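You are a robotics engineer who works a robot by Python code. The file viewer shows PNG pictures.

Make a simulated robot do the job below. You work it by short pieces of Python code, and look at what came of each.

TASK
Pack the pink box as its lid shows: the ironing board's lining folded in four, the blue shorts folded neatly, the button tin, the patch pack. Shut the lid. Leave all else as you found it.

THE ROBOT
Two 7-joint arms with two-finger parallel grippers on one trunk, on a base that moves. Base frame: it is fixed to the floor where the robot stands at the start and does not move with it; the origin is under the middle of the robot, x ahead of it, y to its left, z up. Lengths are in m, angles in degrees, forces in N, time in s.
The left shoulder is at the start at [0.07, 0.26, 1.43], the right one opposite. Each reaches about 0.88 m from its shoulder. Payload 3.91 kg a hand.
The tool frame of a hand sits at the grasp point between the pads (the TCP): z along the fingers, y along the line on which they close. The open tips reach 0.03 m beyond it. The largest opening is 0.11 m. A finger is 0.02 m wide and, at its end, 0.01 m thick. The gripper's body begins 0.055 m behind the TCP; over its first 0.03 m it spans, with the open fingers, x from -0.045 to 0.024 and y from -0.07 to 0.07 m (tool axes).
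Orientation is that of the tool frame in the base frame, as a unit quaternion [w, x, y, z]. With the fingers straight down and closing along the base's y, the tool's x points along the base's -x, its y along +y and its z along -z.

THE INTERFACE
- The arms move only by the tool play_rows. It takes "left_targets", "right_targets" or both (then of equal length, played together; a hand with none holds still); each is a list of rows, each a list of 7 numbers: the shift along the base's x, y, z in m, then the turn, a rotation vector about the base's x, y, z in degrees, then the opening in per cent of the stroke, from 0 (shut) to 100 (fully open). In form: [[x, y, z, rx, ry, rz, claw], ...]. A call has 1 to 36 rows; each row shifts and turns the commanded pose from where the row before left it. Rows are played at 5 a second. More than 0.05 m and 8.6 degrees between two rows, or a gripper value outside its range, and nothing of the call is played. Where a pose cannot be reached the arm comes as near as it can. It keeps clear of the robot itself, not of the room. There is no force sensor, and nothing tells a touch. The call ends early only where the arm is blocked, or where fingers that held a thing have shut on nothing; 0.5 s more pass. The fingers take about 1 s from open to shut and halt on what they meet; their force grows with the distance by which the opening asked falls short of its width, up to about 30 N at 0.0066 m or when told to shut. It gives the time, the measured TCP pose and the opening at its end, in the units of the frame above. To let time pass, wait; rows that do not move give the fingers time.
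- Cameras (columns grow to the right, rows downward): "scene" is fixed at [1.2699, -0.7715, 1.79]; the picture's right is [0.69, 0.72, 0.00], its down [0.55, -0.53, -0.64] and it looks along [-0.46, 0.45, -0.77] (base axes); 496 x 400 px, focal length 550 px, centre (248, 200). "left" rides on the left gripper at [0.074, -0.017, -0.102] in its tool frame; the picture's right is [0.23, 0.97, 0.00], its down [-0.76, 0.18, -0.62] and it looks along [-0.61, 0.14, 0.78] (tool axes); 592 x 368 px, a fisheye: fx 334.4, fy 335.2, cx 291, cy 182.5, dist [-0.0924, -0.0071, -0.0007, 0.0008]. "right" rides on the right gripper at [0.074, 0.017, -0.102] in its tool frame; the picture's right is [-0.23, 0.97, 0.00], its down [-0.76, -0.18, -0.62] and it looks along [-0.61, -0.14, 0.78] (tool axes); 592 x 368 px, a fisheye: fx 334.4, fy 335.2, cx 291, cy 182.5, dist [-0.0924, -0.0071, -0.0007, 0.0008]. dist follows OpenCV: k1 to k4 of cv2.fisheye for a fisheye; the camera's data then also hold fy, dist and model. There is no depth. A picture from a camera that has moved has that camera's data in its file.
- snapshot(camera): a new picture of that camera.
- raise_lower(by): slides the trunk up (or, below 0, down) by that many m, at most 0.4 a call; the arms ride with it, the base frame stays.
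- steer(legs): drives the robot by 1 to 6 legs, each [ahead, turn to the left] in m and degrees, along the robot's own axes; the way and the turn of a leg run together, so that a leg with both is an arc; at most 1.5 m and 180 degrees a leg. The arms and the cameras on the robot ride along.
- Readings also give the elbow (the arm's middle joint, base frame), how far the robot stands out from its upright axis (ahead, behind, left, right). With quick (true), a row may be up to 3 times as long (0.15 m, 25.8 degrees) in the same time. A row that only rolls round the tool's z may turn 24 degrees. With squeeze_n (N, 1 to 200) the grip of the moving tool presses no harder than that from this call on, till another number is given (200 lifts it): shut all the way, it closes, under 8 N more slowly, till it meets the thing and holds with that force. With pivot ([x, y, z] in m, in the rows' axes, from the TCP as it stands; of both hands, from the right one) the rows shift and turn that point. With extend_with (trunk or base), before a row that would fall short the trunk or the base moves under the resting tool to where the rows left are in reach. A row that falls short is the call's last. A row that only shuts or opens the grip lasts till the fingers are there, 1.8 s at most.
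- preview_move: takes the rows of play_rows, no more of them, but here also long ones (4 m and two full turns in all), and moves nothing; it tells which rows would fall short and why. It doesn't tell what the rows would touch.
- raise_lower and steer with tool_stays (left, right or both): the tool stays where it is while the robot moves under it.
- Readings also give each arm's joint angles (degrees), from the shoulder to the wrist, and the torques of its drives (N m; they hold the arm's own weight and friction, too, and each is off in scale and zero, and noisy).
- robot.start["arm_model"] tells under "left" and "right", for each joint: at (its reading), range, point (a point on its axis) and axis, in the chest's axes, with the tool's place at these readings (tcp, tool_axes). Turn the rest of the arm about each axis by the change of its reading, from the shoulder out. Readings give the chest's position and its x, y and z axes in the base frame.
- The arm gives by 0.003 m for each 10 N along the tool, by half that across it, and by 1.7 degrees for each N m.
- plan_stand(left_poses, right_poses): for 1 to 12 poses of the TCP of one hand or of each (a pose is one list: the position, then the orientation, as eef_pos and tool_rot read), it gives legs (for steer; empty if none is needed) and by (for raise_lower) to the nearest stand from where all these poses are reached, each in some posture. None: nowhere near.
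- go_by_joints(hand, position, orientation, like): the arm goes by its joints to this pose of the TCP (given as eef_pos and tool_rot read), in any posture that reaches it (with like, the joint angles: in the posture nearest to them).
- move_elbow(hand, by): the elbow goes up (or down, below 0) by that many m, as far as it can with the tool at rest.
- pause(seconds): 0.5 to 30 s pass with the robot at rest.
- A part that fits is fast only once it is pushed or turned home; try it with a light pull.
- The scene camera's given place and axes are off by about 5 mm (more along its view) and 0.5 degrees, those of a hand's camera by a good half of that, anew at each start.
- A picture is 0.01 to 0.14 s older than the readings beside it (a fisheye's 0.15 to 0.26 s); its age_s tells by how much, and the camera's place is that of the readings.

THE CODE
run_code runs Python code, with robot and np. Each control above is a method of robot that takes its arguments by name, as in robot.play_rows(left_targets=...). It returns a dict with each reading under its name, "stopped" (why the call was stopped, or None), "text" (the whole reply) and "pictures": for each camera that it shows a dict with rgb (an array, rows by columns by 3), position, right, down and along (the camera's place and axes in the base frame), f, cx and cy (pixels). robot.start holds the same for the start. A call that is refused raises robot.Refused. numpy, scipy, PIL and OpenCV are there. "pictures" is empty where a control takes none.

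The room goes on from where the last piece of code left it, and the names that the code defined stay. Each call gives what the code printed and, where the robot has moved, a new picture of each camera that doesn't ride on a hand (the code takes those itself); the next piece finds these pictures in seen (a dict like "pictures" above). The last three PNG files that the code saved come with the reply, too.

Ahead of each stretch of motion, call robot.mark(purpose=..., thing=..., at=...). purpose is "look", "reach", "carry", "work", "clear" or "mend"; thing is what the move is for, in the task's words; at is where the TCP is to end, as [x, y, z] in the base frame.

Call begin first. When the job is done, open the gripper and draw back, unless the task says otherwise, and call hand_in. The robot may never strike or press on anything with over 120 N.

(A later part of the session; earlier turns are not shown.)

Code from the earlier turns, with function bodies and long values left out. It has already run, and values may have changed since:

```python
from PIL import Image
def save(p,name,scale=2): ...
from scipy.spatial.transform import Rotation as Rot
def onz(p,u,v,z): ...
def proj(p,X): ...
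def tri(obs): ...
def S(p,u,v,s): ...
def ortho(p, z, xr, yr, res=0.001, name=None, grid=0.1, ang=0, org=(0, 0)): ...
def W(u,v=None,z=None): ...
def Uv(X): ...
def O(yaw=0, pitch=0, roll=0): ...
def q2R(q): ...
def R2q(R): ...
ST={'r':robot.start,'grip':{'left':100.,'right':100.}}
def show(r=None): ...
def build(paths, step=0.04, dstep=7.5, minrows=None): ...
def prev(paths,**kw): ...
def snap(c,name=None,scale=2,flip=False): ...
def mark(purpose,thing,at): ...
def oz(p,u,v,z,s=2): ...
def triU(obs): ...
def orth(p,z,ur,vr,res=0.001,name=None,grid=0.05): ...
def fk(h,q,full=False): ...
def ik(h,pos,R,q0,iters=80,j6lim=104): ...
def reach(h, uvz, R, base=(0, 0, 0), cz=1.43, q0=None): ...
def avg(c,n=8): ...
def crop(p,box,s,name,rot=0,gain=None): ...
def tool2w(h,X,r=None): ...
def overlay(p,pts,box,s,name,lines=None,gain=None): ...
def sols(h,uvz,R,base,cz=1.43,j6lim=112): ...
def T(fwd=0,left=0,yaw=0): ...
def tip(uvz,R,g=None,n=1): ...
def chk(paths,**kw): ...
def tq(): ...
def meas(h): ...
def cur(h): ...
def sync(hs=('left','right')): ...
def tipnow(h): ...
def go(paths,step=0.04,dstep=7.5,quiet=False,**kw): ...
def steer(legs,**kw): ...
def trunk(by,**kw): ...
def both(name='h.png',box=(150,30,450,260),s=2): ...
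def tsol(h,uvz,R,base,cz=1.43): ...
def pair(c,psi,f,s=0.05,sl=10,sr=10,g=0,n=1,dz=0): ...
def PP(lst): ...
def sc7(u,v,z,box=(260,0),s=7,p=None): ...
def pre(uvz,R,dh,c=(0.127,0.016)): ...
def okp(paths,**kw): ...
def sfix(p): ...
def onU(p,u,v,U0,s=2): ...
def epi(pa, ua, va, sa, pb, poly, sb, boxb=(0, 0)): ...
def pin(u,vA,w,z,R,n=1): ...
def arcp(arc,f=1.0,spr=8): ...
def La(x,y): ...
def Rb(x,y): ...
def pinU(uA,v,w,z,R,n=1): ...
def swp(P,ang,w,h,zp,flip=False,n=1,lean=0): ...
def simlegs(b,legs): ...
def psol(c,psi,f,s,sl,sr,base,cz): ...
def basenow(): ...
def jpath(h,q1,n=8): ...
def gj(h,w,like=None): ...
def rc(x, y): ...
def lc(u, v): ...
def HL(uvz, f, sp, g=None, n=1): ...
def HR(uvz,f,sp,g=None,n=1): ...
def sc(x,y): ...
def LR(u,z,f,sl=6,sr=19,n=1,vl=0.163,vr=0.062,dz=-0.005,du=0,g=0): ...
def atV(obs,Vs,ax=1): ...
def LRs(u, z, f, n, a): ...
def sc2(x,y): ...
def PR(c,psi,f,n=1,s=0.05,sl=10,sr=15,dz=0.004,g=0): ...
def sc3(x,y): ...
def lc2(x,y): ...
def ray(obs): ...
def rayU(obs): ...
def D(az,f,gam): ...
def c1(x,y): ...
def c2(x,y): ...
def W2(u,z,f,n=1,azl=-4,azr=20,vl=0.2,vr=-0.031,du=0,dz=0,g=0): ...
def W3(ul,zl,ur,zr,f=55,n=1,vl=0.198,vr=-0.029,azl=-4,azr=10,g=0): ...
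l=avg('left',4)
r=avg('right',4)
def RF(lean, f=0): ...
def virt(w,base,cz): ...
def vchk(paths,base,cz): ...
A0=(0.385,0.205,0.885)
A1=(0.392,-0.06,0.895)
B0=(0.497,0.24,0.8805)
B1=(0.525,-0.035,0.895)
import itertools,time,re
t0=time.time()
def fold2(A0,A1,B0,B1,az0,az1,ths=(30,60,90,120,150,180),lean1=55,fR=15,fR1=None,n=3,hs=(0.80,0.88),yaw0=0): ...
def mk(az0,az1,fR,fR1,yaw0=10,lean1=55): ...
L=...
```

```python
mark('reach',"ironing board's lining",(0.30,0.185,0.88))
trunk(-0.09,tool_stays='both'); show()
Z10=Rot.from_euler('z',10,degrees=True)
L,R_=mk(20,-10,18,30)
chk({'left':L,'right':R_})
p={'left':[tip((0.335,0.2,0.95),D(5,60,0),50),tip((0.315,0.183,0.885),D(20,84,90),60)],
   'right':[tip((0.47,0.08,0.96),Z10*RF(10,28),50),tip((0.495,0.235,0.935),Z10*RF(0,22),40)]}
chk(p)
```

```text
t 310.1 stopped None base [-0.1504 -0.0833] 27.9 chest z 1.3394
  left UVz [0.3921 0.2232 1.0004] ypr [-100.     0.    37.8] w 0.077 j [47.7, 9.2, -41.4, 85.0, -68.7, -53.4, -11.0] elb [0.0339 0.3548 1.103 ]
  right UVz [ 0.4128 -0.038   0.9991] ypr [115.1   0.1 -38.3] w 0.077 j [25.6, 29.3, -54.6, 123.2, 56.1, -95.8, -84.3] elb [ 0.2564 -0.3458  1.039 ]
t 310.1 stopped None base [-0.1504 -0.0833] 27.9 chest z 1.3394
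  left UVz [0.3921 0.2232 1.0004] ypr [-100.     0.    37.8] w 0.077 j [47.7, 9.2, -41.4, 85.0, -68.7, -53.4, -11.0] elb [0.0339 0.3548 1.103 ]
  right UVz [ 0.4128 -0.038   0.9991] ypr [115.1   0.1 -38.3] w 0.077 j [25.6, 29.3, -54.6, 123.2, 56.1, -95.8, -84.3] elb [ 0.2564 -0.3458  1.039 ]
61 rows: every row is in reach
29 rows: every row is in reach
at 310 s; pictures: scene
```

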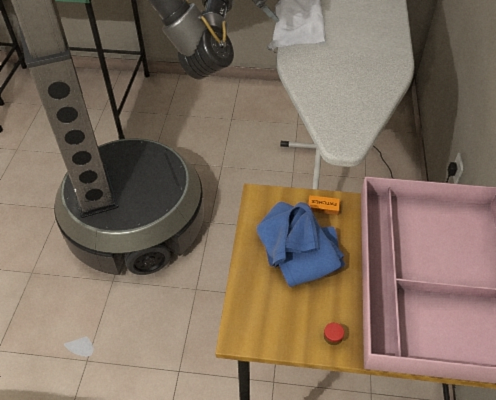

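```python
l0,r0=l,r
go(p)
l=avg('left',4); r=avg('right',4)
save(l,'l.png',2); save(r,'r.png',2); orth(r,0.883,(0.30,0.62),(0.05,0.36),0.0005,'or.png')
```

```text
t 317.6 stopped None base [-0.1504 -0.0833] 27.9 chest z 1.3388
  left UVz [0.2857 0.1737 0.8866] ypr [109.9  -0.1 -83.8] w 0.0651 j [-6.0, -6.9, -35.5, 86.8, 27.9, 1.7, 83.9] elb [-0.1903  0.1198  0.965 ]
  right UVz [0.4836 0.2344 0.9615] ypr [10.  22.1 -0.1] w 0.044 j [51.2, -14.3, -32.0, 45.8, 4.3, -82.2, 46.6] elb [ 0.2483 -0.0419  1.132 ]
  tips [0.3137 0.1838 0.8834] [0.4947 0.2363 0.9337] meas-cmd [array([-1.3,  0.9, -1.5]), array([-0.4,  1.3, -1.3])]
at 318 s; pictures: scene, l.png, r.png, or.png
```

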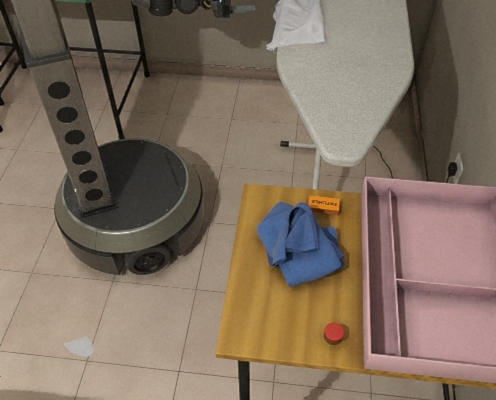

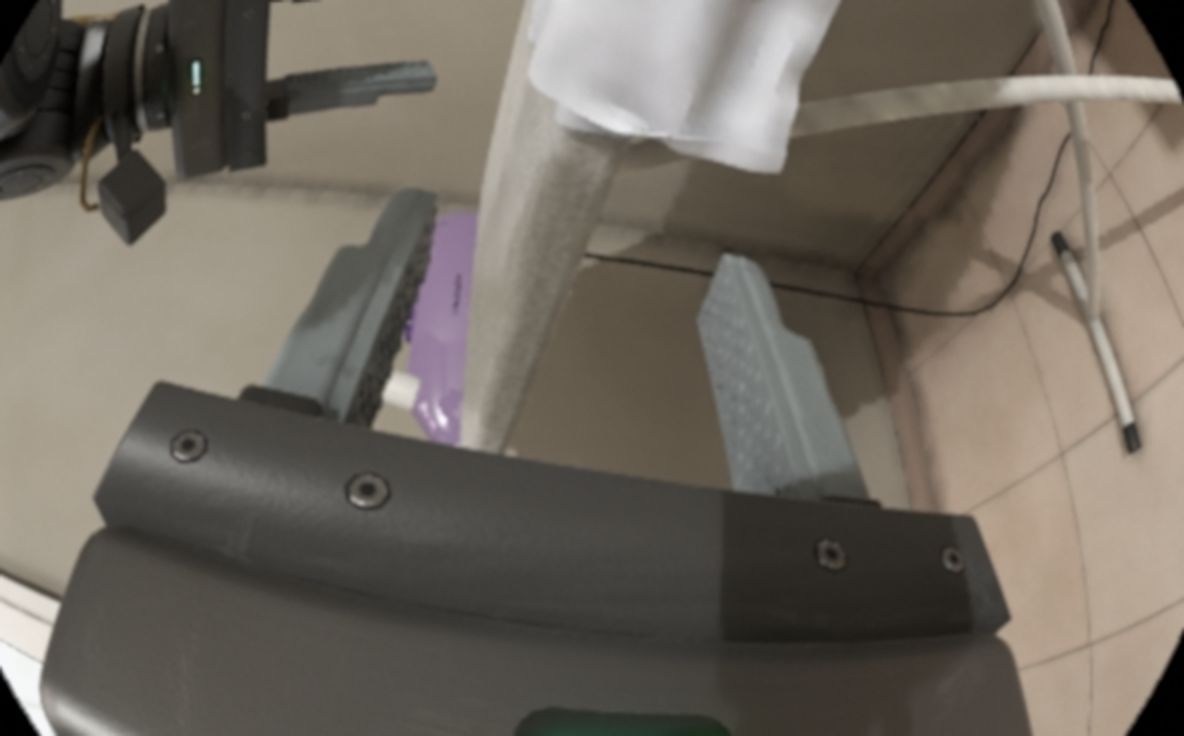

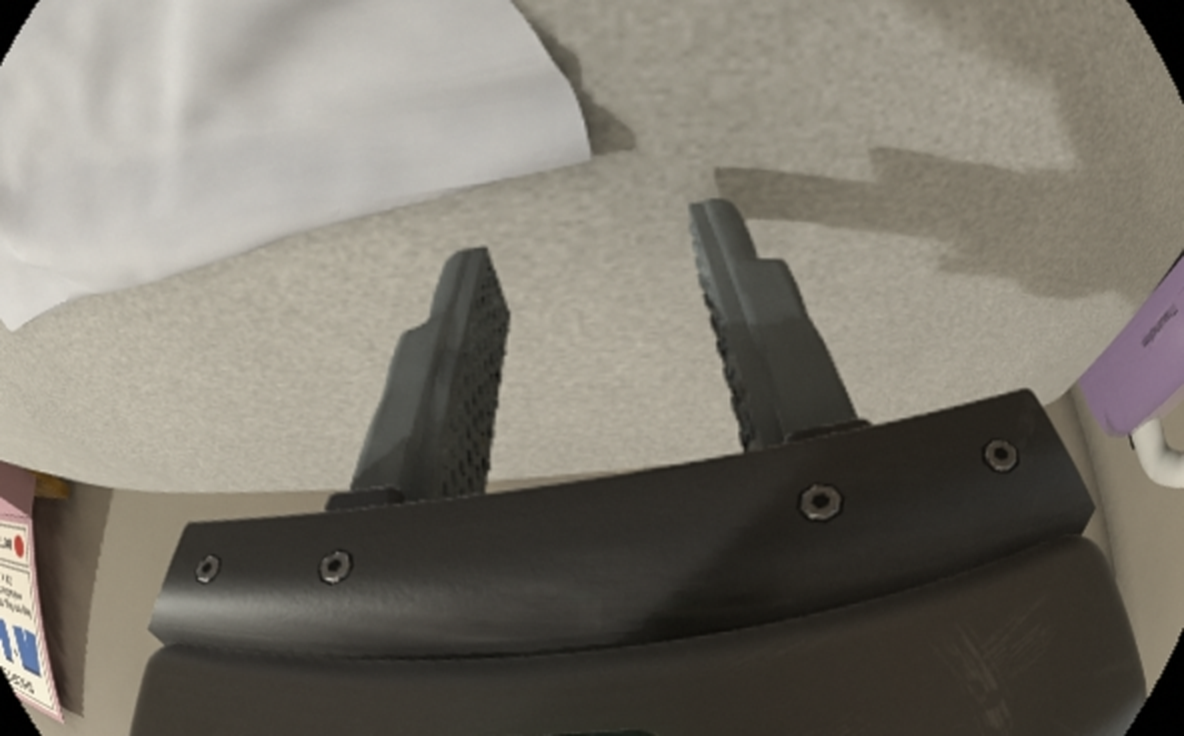

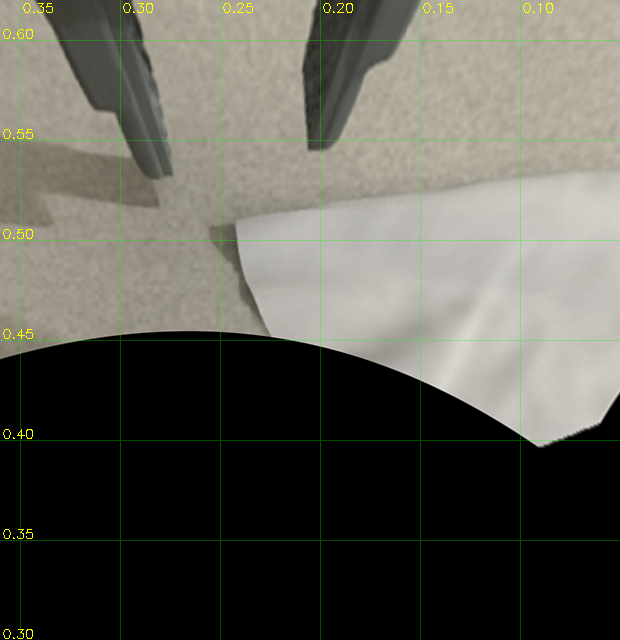

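```python
print('upper corner',triU([S(l0,265,165,2),S(l,780,172,2)]))
print('fold corner',triU([S(l0,640,42,2),S(r,590,157,2)]),triU([S(l0,636,40,2),S(r,590,157,2),S(r0,527,432,2)]))
print('lower corner ray',atV(S(l0,332,158,2),[0.885,0.87,0.86,0.85,0.84],2))
print('l cam',Uv(l['position']),'l0',Uv(l0['position']))
for q in[(660,139),(630,139),(560,122),(532,78),(792,135),(835,3)]: print(q,atV(S(l,*q,2),[0.36,0.375,0.39],0))
crop(l0,(110,40,260,130),7,'a.png'); crop(l,(250,0,440,100),6,'b.png',rot=-90)
```

```text
upper corner (array([0.3687, 0.1892, 0.8166]), [0.0009, 0.0009])
fold corner (array([0.4959, 0.2413, 0.8957]), [0.0011, 0.0011]) (array([0.5006, 0.2406, 0.8892]), [0.0018, 0.0023, 0.0006])
lower corner ray [[0.38, 0.217, 0.885], [0.384, 0.209, 0.87], [0.387, 0.204, 0.86], [0.389, 0.199, 0.85], [0.392, 0.194, 0.84]]
l cam [0.2166 0.0709 0.9157] l0 [0.3284 0.3095 1.071 ]
(660, 139) [[0.36, 0.18, 0.862], [0.375, 0.192, 0.857], [0.39, 0.203, 0.851]]
(630, 139) [[0.36, 0.183, 0.87], [0.375, 0.194, 0.866], [0.39, 0.206, 0.861]]
(560, 122) [[0.36, 0.181, 0.891], [0.375, 0.193, 0.888], [0.39, 0.204, 0.885]]
(532, 78) [[0.36, 0.168, 0.901], [0.375, 0.178, 0.9], [0.39, 0.188, 0.898]]
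(792, 135) [[0.36, 0.167, 0.826], [0.375, 0.177, 0.817], [0.39, 0.187, 0.808]]
(835, 3) [[0.36, 0.12, 0.835], [0.375, 0.126, 0.827], [0.39, 0.131, 0.819]]
at 318 s; pictures: a.png, b.png
```

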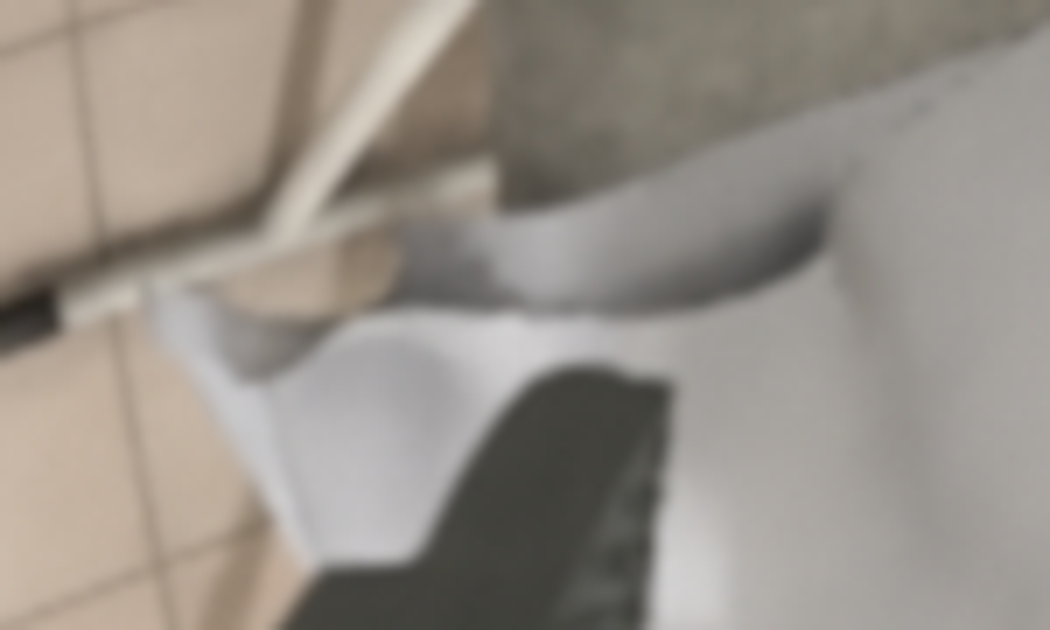

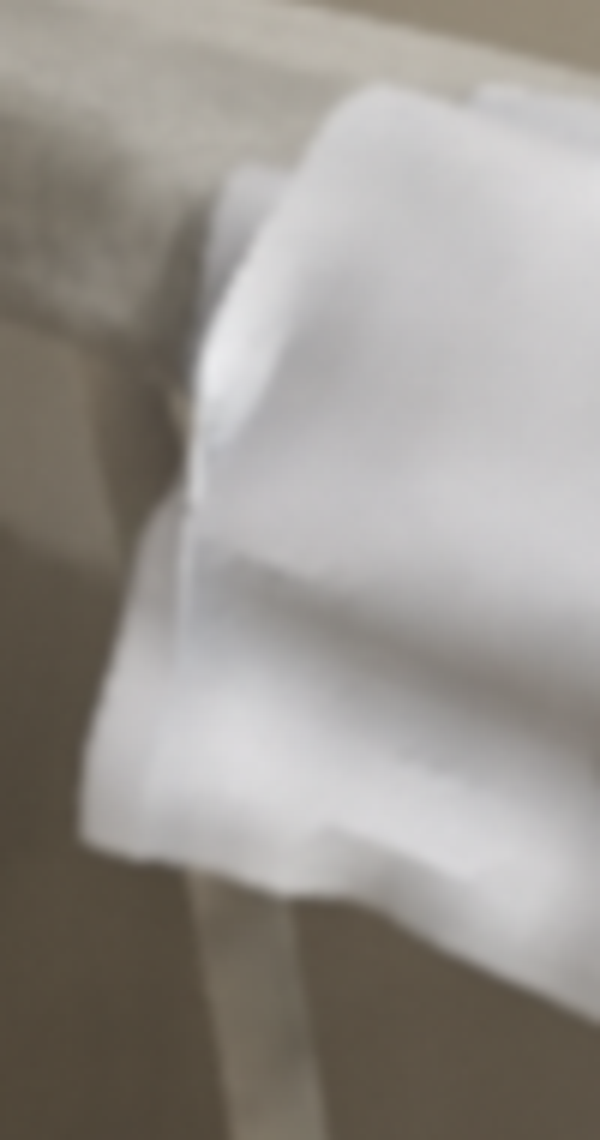

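```python
print('upper corner',triU([S(l0,294,190,2),S(l,668,141,2)]))
RL=D(20,88,90); RR=Z10*RF(0,18); dL=np.array([-np.sin(np.radians(10)),np.cos(np.radians(10)),0]); PB=np.array([0.500,0.2175,0.8838])
def scL(u,lo,up,n=2,v0=0.175): return tip((u,v0+(u-0.355)*0.2,(lo+up)/2),RL,min(100,(up-lo)/0.11*100),n)
def pinR(w,dz=0,n=2): return tip(PB+dL*w/2+[0,0,dz],RR,w/0.11*100,n)
mark('reach',"ironing board's lining",(0.33,0.165,0.89))
p={'left':[scL(0.335,0.805,0.915,4),scL(0.395,0.806,0.916,4),scL(0.385,0.825,0.925,2),scL(0.369,0.848,0.925,2),scL(0.357,0.870,0.92,3)],
   'right':[pinR(0.036,0.035),pinR(0.036,0.012),pinR(0.036,0.004),pinR(0.036,0),pinR(0.036,0)]}
if chk(p):
    go(p)
    l=avg('left',4); r=avg('right',4); crop(l,(200,0,440,200),5,'l.png',rot=-90); save(r,'r.png',2)
```

```text
upper corner (array([0.3729, 0.1919, 0.8538]), [0.0014, 0.0014])
15 rows: every row is in reach
t 321.8 stopped None base [-0.1503 -0.0833] 27.9 chest z 1.3389
  left UVz [0.3274 0.166  0.8945] ypr [110.1  -0.1 -87.8] w 0.05 j [13.9, 0.1, -68.3, 72.6, 57.2, -7.0, 107.4] elb [-0.1046  0.2046  0.974 ]
  right UVz [0.4871 0.2343 0.9124] ypr [10.1 17.9 -0.3] w 0.0374 j [56.1, -17.9, -26.6, 25.2, 2.4, -70.3, 46.0] elb [ 0.2496 -0.0183  1.163 ]
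  tips [0.3555 0.1763 0.8933] [0.4962 0.2357 0.8838] meas-cmd [array([-1.5,  0.9, -1.5]), array([-0.6,  0.6,  0.1])]
at 322 s; pictures: scene, l.png, r.png
```

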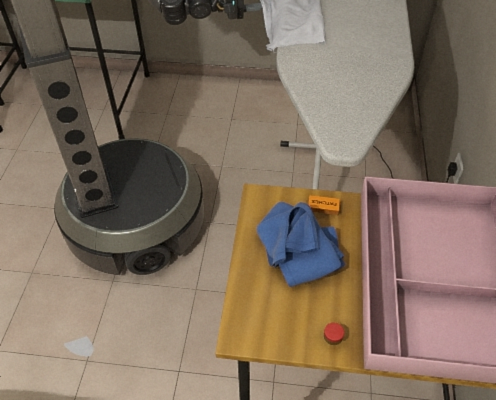

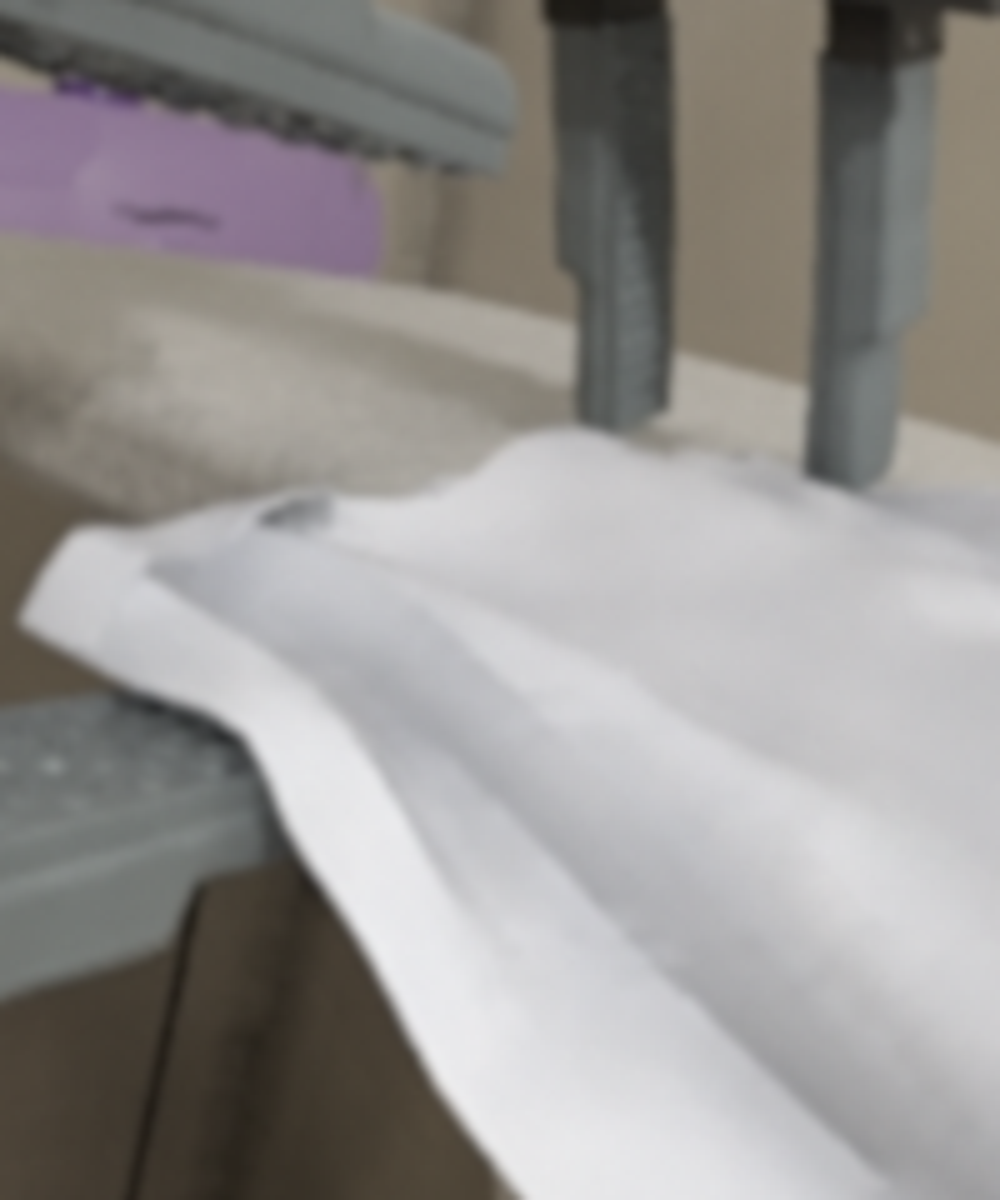

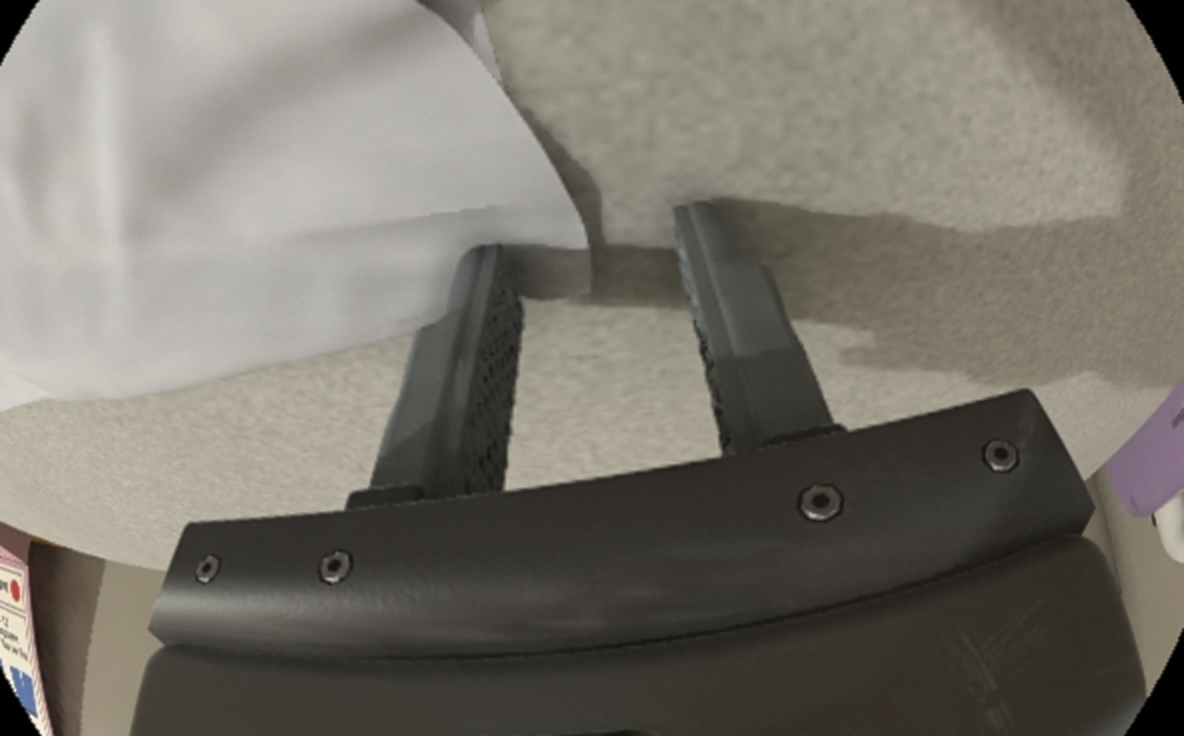

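```python
def rc(x,y): return (l,200+y/5-0.5,(1000-x)/5-0.5)
for nm,q in[('corner',(20,620)),('c2',(80,530)),('edge1',(120,685)),('edge2',(245,740)),('edge3',(440,1090)),('upc',(150,570)),('up2',(320,690)),('up3',(440,880)),('dog',(265,520)),('ln',(550,720)),('tipcorner',(280,820)),('hump',(560,430))]:
    print(nm,atV(rc(*q),[0.885,0.877,0.869,0.86],2))
crop(l,(280,110,380,210),11,'l.png',rot=-90,gain=(90,240)); crop(avg('scene',6),(240,0,340,60),11,'sc.png')
```

```text
corner [[0.314, 0.159, 0.885], [0.328, 0.183, 0.877], [0.342, 0.207, 0.869], [0.358, 0.234, 0.86]]
c2 [[0.333, 0.184, 0.885], [0.352, 0.214, 0.877], [0.371, 0.245, 0.869], [0.393, 0.279, 0.86]]
edge1 [[0.314, 0.146, 0.885], [0.328, 0.166, 0.877], [0.342, 0.187, 0.869], [0.358, 0.211, 0.86]]
edge2 [[0.316, 0.136, 0.885], [0.331, 0.154, 0.877], [0.346, 0.172, 0.869], [0.363, 0.193, 0.86]]
edge3 [[0.3, 0.1, 0.885], [0.311, 0.109, 0.877], [0.322, 0.118, 0.869], [0.334, 0.129, 0.86]]
upc [[0.332, 0.172, 0.885], [0.351, 0.199, 0.877], [0.37, 0.226, 0.869], [0.392, 0.257, 0.86]]
up2 [[0.328, 0.143, 0.885], [0.346, 0.163, 0.877], [0.364, 0.184, 0.869], [0.384, 0.206, 0.86]]
up3 [[0.314, 0.116, 0.885], [0.329, 0.129, 0.877], [0.344, 0.143, 0.869], [0.36, 0.158, 0.86]]
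dog [[0.357, 0.189, 0.885], [0.383, 0.221, 0.877], [0.408, 0.253, 0.869], [0.436, 0.289, 0.86]]
ln [[0.342, 0.135, 0.885], [0.364, 0.153, 0.877], [0.385, 0.171, 0.869], [0.409, 0.191, 0.86]]
tipcorner [[0.311, 0.125, 0.885], [0.324, 0.14, 0.877], [0.338, 0.156, 0.869], [0.353, 0.173, 0.86]]
hump [[0.475, 0.259, 0.885], [0.53, 0.309, 0.877], [0.585, 0.358, 0.869], [0.647, 0.414, 0.86]]
at 322 s; pictures: l.png, sc.png
```

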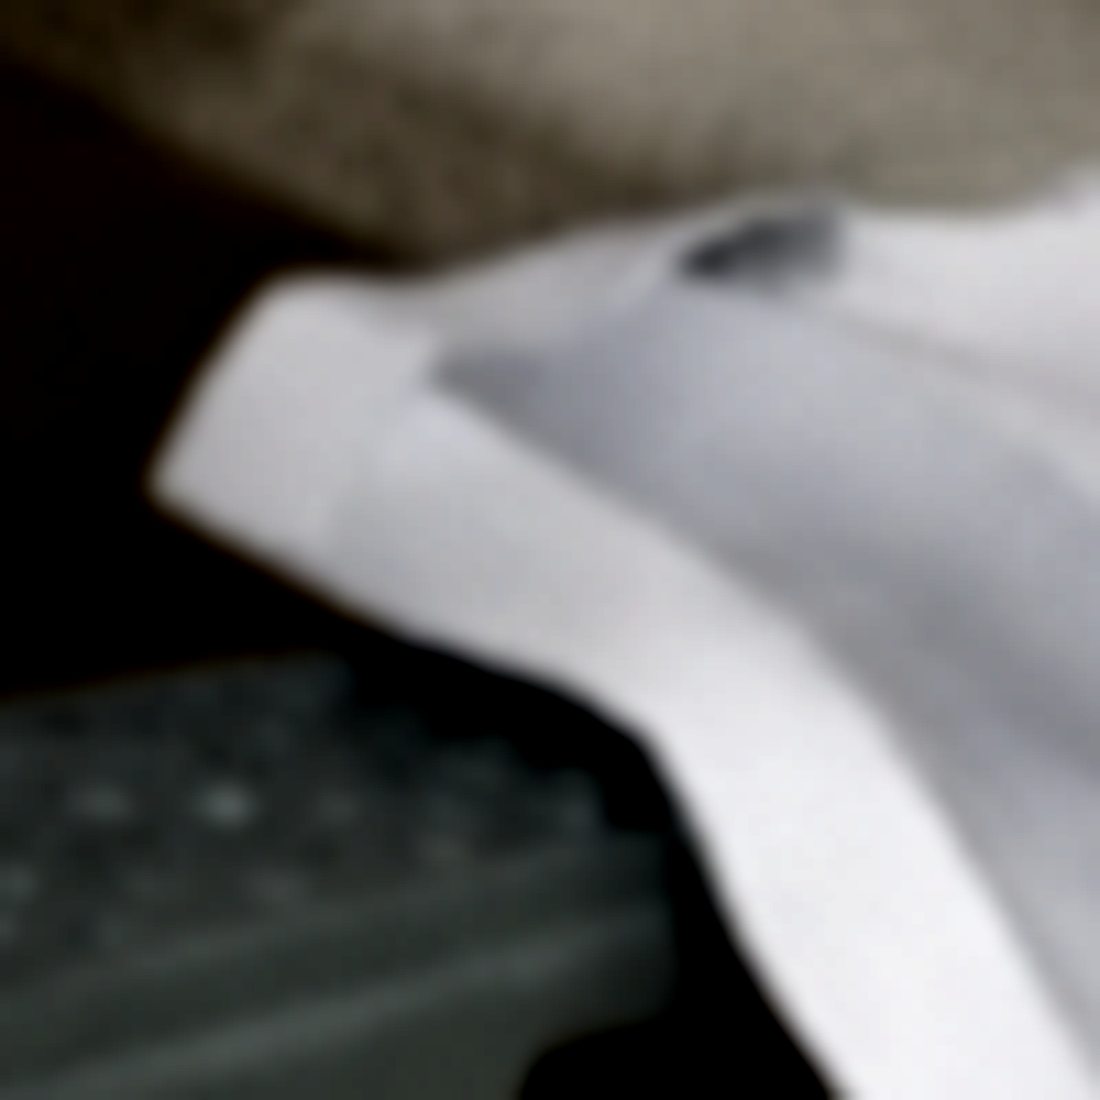

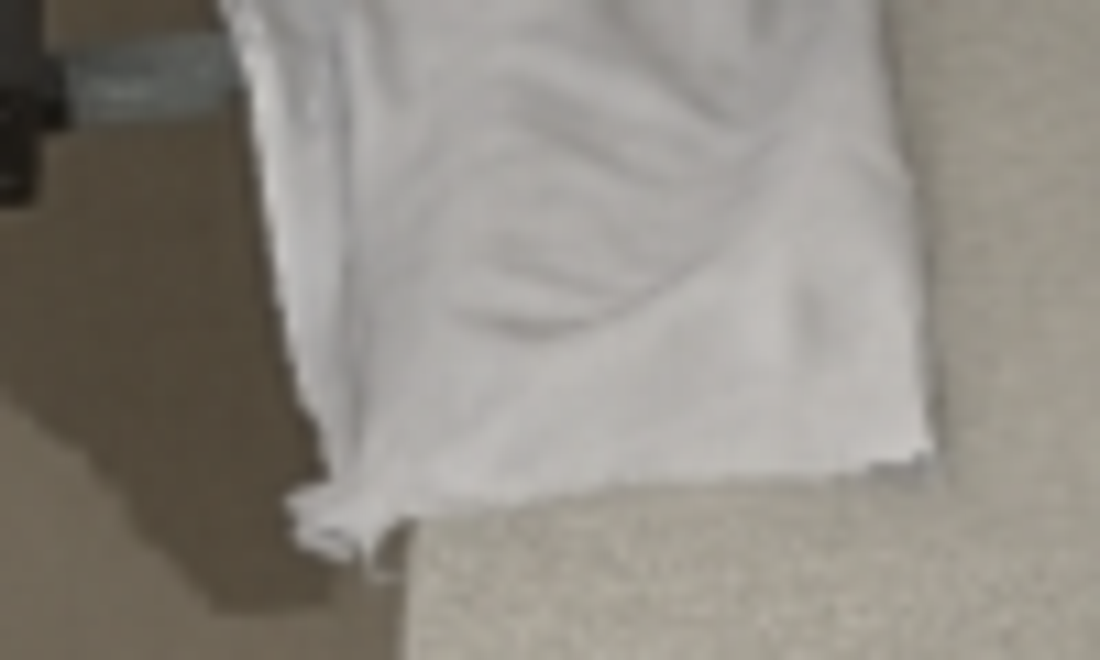

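```python
p={'left':[scL(0.382,0.868,0.908,4,v0=0.177)]}
go(p)
l=avg('left',4); crop(l,(200,40,440,280),5,'l.png',rot=-90)
```

```text
t 323.3 stopped None base [-0.1503 -0.0833] 27.9 chest z 1.3389
  left UVz [0.3524 0.1727 0.8873] ypr [110.   -0.3 -87.9] w 0.0392 j [16.1, -2.5, -66.0, 65.5, 54.4, -4.8, 110.8] elb [-0.0833  0.1974  0.98  ]
  right UVz [0.487  0.2343 0.9123] ypr [10.1 17.9 -0.3] w 0.0374 j [56.1, -17.9, -26.7, 25.2, 2.5, -70.4, 46.0] elb [ 0.2496 -0.0183  1.163 ]
  tips [0.3805 0.183  0.8862] [0.4961 0.2358 0.8837] meas-cmd [array([-1.5,  0.6, -1.7]), array([-0.7,  0.7, -0. ])]
at 323 s; pictures: scene, l.png
```

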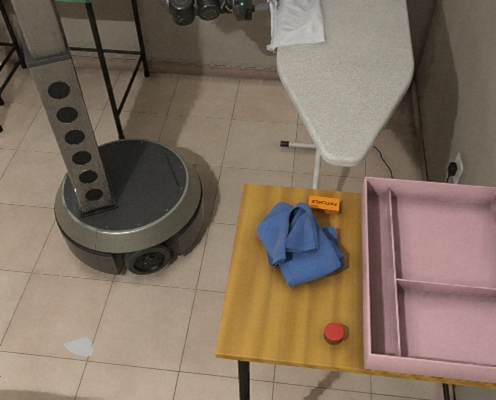

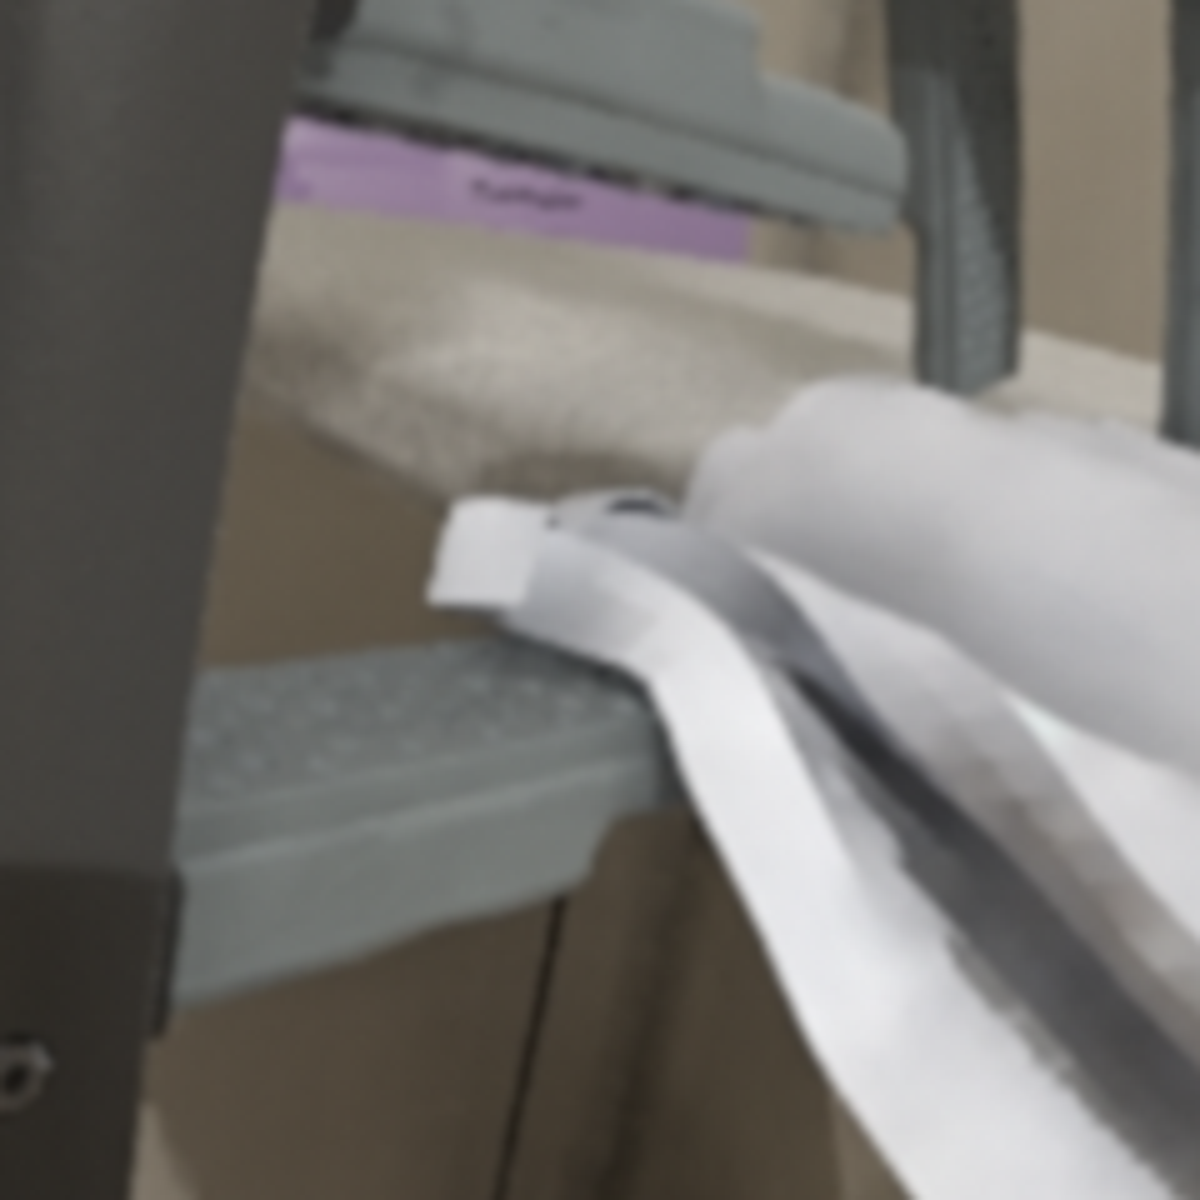

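```python
from PIL import ImageDraw
def ovl(p,pts,box,s,name,rot=0):
    im=Image.fromarray(p['rgb']).crop(box); im=im.resize((im.width*s,im.height*s),Image.BICUBIC); d=ImageDraw.Draw(im)
    for line,col in pts:
        q=[(proj(p,W(x))+0.5-box[:2])*s for x in line]
        d.line([tuple(a) for a in q],fill=col,width=1)
    if rot: im=im.rotate(rot,expand=True)
    im.save(name)
def padrect(h,side,extra=0,L=0.03):
    P_,R_=meas(h); P_=Uv(P_); ax=[Uv(R_.apply(e)) for e in np.eye(3)]; w=ST['r'][h+'_width']
    c=P_+ax[1]*side*(w/2-extra)+ax[2]*0.03
    return [c+ax[0]*0.01-ax[2]*L,c+ax[0]*0.01,c-ax[0]*0.01,c-ax[0]*0.01-ax[2]*L]
print([np.round(padrect('left',sd)[1],3) for sd in(1,-1)])
sd=1 if padrect('left',1)[1][2]<padrect('left',-1)[1][2] else -1
ovl(l,[(padrect('left',sd),'red'),(padrect('left',sd,0.008),'lime'),(padrect('left',sd,0.016),'yellow'),(padrect('left',-sd),'red')],(230,50,400,200),7,'l.png',-90)
crop(avg('scene',6),(240,0,340,60),11,'sc.png')
```

```text
[array([0.383, 0.173, 0.867]), array([0.385, 0.174, 0.906])]
at 323 s; pictures: l.png, sc.png
```

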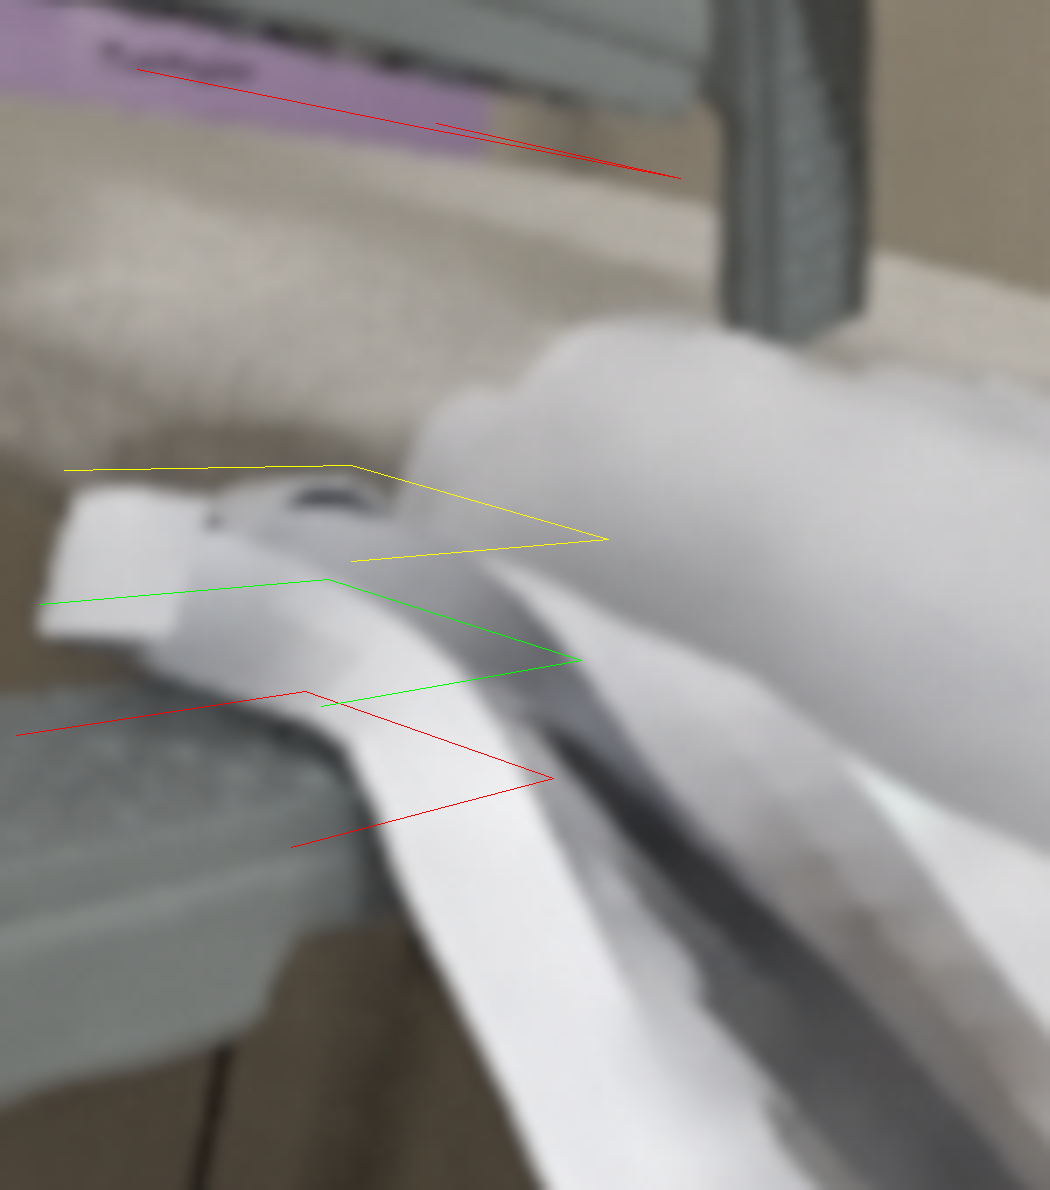

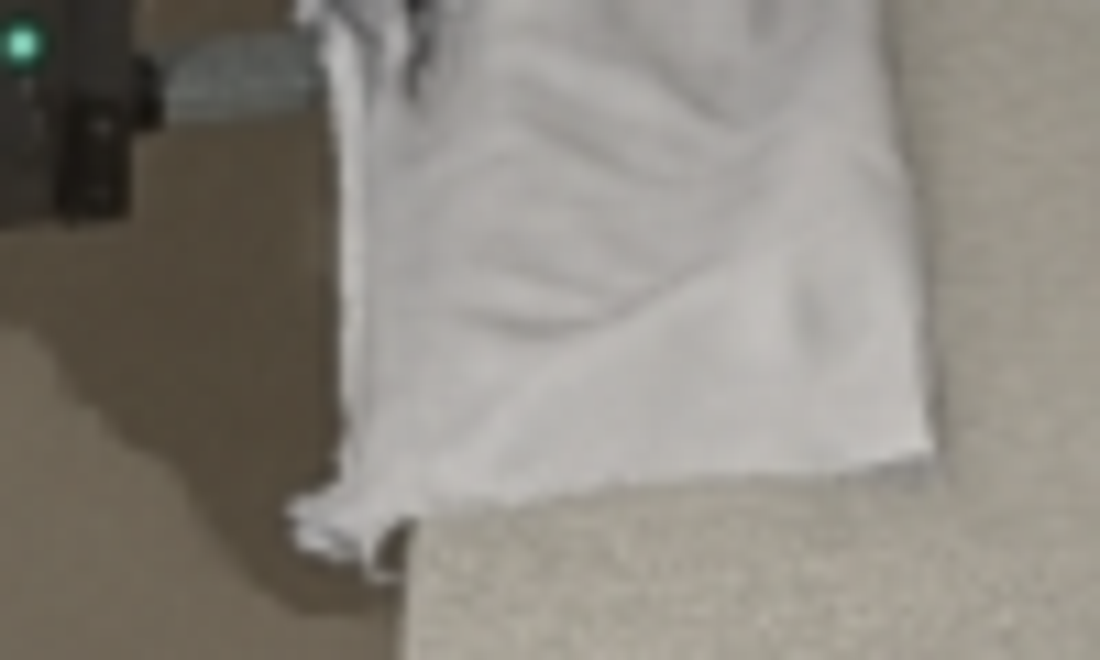

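```python
mark('work',"ironing board's lining",(0.335,0.166,0.885))
RL=D(18,84,90)
p={'left':[scL(0.388,0.870,0.90,2,v0=0.177),scL(0.3875,0.871,0.885,3,v0=0.177),scL(0.387,0.872,0.872,3,v0=0.177),scL(0.387,0.872,0.872,3,v0=0.177),scL(0.365,0.888,0.888,3,v0=0.177)],
   'right':[pinR(0.028,-0.0005),pinR(0.014,-0.0005),tip(PB+dL*0.003+[0,0,-0.0005],RR,0,3),tip(PB+dL*0.003,RR,0,3),tip(PB+dL*0.0+[0,0,0.006],RR,0,3)]}
go(p)
l=avg('left',4); r=avg('right',4); crop(l,(200,40,440,280),5,'l.png',rot=-90); save(r,'r.png',2)
```

```text
t 326.5 stopped None base [-0.1503 -0.0833] 27.9 chest z 1.3385
  left UVz [0.3351 0.1707 0.8893] ypr [108.3  -0.  -83.8] w 0.0022 j [15.0, 1.7, -67.8, 74.7, 53.3, -11.8, 107.5] elb [-0.1023  0.2183  0.975 ]
  right UVz [0.4901 0.2166 0.9168] ypr [ 9.9 18.   0. ] w 0.0022 j [51.0, -14.4, -27.1, 37.8, 2.6, -76.7, 44.6] elb [ 0.2499 -0.0431  1.131 ]
  tips [0.3634 0.18   0.8861] [0.4993 0.2182 0.8883] meas-cmd [array([-1.5,  0.9, -1.8]), array([-0.7,  0.7, -1.5])]
at 327 s; pictures: scene, l.png, r.png
```

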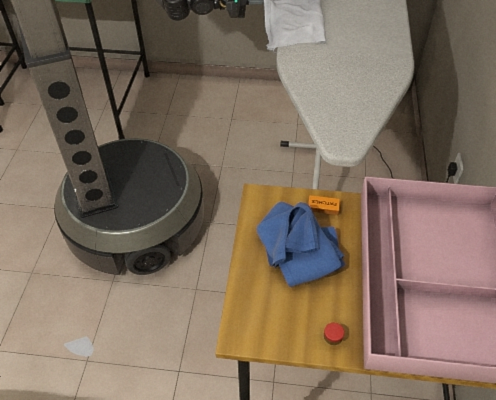

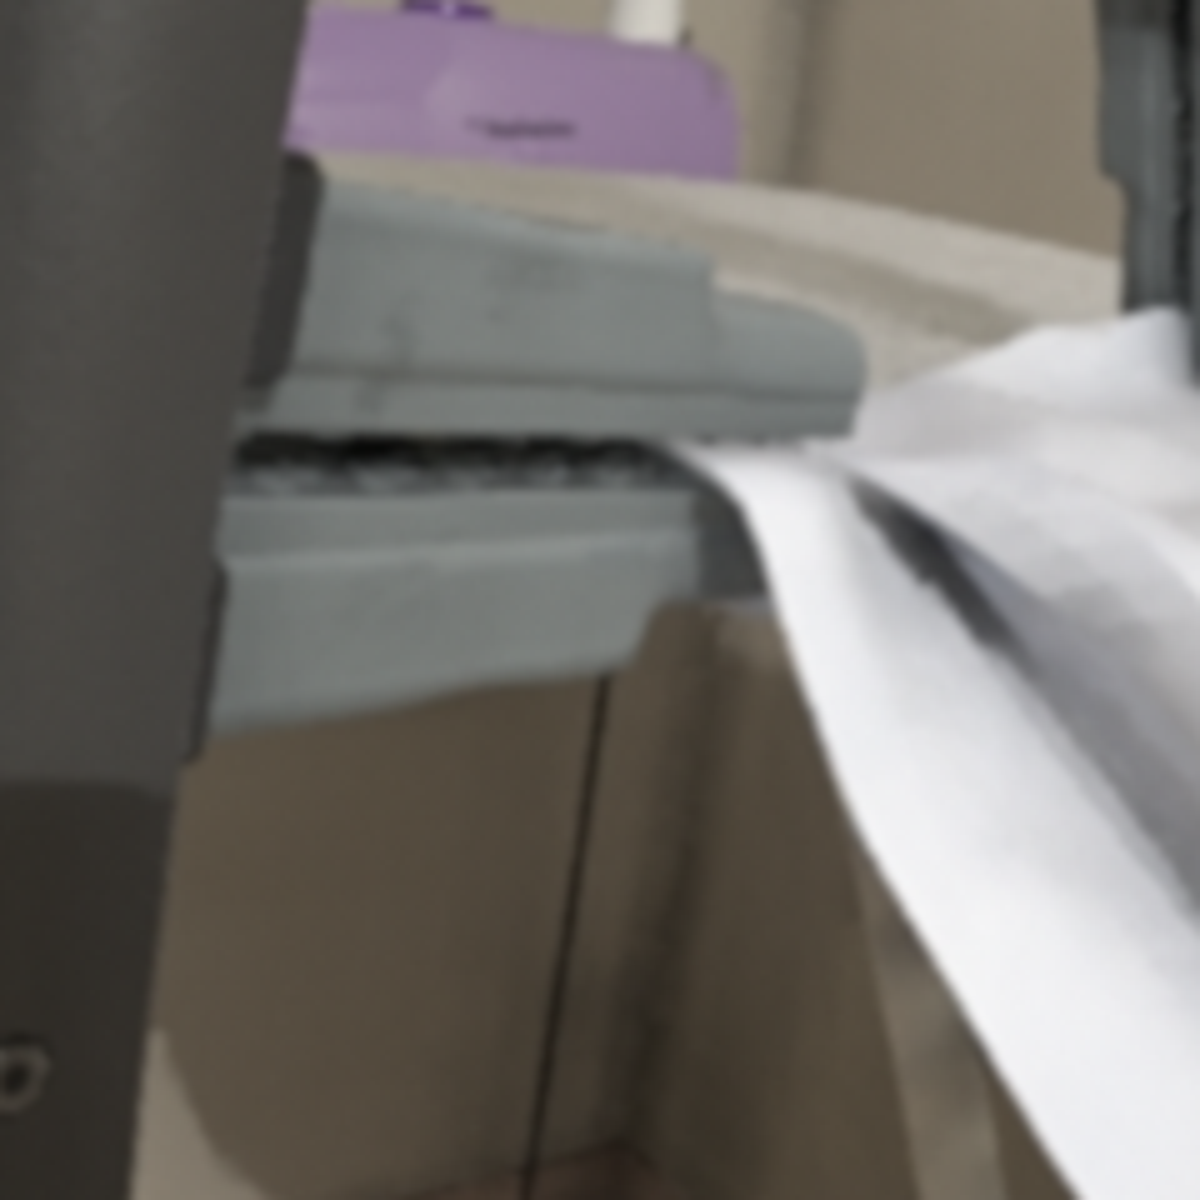

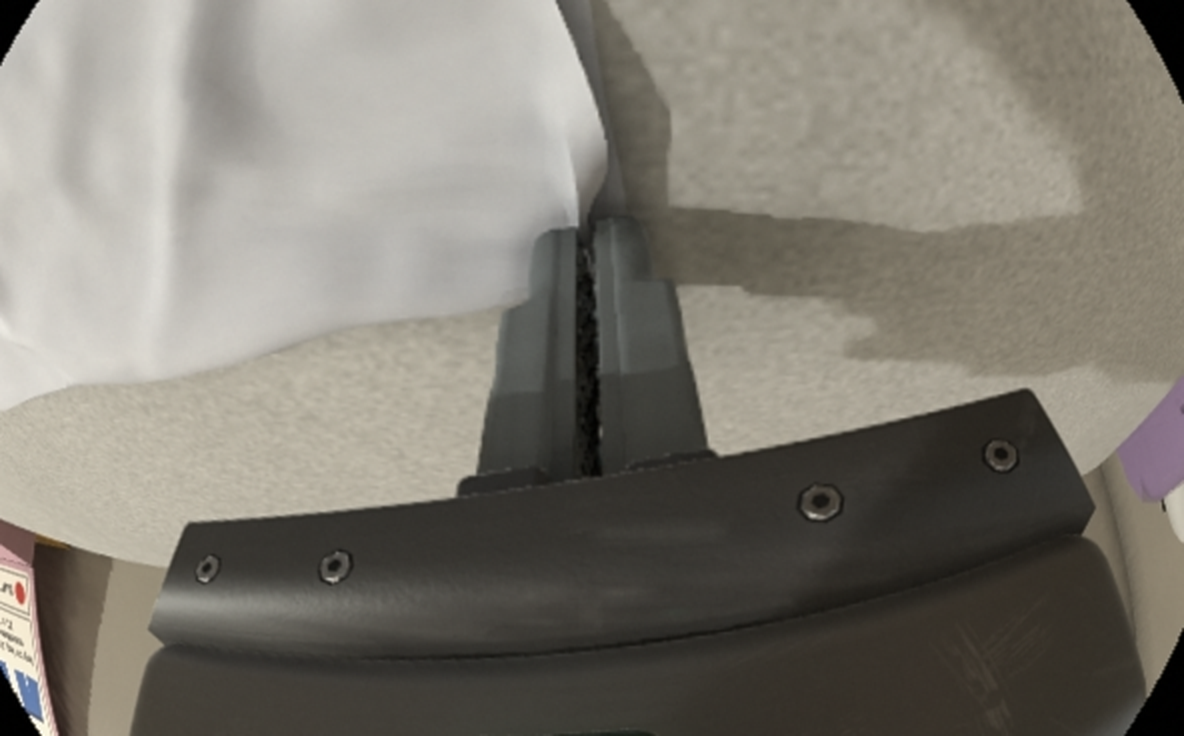

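```python
A0=(0.358,0.179,0.888);A1=(0.374,-0.053,0.893);B0=(0.503,0.2185,0.889);B1=(0.527,-0.027,0.895)
L,R_=fold2(A0,A1,B0,B1,18,-8,fR=18,fR1=30,lean1=55,yaw0=10,ths=(25,55,90,120,150),n=4,hs=(0.84,0.93))
mark('work',"ironing board's lining",(0.35,-0.05,0.90))
p={'left':L,'right':R_}
for a,b in zip(L,R_):
    ta=a[0]+0.03*Uv(a[1].apply([0,0,1])); tb=b[0]+0.03*Uv(b[1].apply([0,0,1])); print(np.round(ta,3),np.round(tb,3),round(np.linalg.norm(ta-tb),3))
if chk(p):
    go(p)
    l=avg('left',4); r=avg('right',4); s=avg('scene',6); save(l,'l.png',2); save(r,'r.png',2); crop(s,(250,0,360,75),10,'sc.png')
```

```text
[0.359 0.158 0.933] [0.505 0.197 0.937] 0.151
[0.362 0.12  0.971] [0.509 0.156 0.977] 0.152
[0.366 0.063 0.999] [0.515 0.096 1.007] 0.153
[0.369 0.013 0.979] [0.52  0.043 0.986] 0.154
[ 0.372 -0.025  0.944] [0.524 0.002 0.949] 0.155
24 rows: left hand would fall short: row 19 (row 19: the arm would meet the other arm; short by 0.003 m and 2.0 degrees; another posture of the arm reaches the last pose; with extend_with the robot looks for a place from which the rows are in reach)
at 327 s; pictures: scene
```

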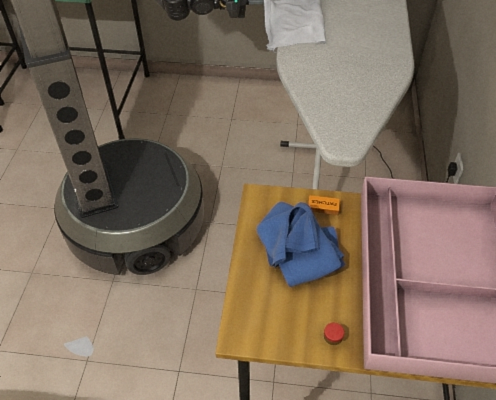

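```python
for fR1,lean1,az1,y0 in[(24,55,-8,10),(18,55,-8,10),(12,55,-8,10),(24,55,-14,10),(18,55,-14,10),(18,45,-8,10),(24,45,-8,10),(24,65,-8,10)]:
    L,R_=fold2(A0,A1,B0,B1,18,az1,fR=18,fR1=fR1,lean1=lean1,yaw0=y0,ths=(25,55,90,120,150,180),n=4,hs=(0.84,0.93))
    ok,t=okp({'left':L,'right':R_}); print(fR1,lean1,az1,'OK' if ok else t[:130])
```

```text
24 55 -8 OK
18 55 -8 OK
12 55 -8 OK
24 55 -14 OK
18 55 -14 OK
18 45 -8 OK
24 45 -8 OK
24 65 -8 OK
at 327 s; pictures: scene
```

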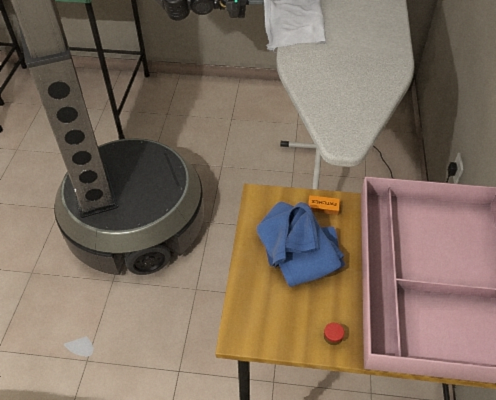

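```python
L,R_=fold2(A0,A1,B0,B1,18,-8,fR=18,fR1=18,lean1=55,yaw0=10,ths=(25,55,90,120,150),n=4,hs=(0.84,0.93))
p={'left':L,'right':R_}
if chk(p):
    go(p)
    l=avg('left',4); r=avg('right',4); s=avg('scene',6); save(l,'l.png',2); save(r,'r.png',2); crop(s,(250,0,360,75),10,'sc.png')
```

```text
24 rows: every row is in reach
t 333.3 stopped None base [-0.1503 -0.0833] 27.9 chest z 1.3381
  left UVz [ 0.3419 -0.0206  0.9429] ypr [-94.1  30.1  85.3] w 0.0022 j [35.2, -4.7, -109.1, 76.2, 61.8, -29.6, -26.6] elb [0.0042 0.2263 1.026 ]
  right UVz [ 0.5175 -0.0175  0.9679] ypr [-2.1 13.2 44.1] w 0.0022 j [42.7, 43.6, -45.8, 89.1, -50.8, -14.2, 129.6] elb [ 0.3371 -0.3957  1.14  ]
  tips [ 0.3717 -0.024   0.9408] [0.5232 0.0032 0.9469] meas-cmd [array([-0.4,  1.6, -2.8]), array([-0.9,  1. , -1.6])]
at 333 s; pictures: scene, l.png, r.png, sc.png
```

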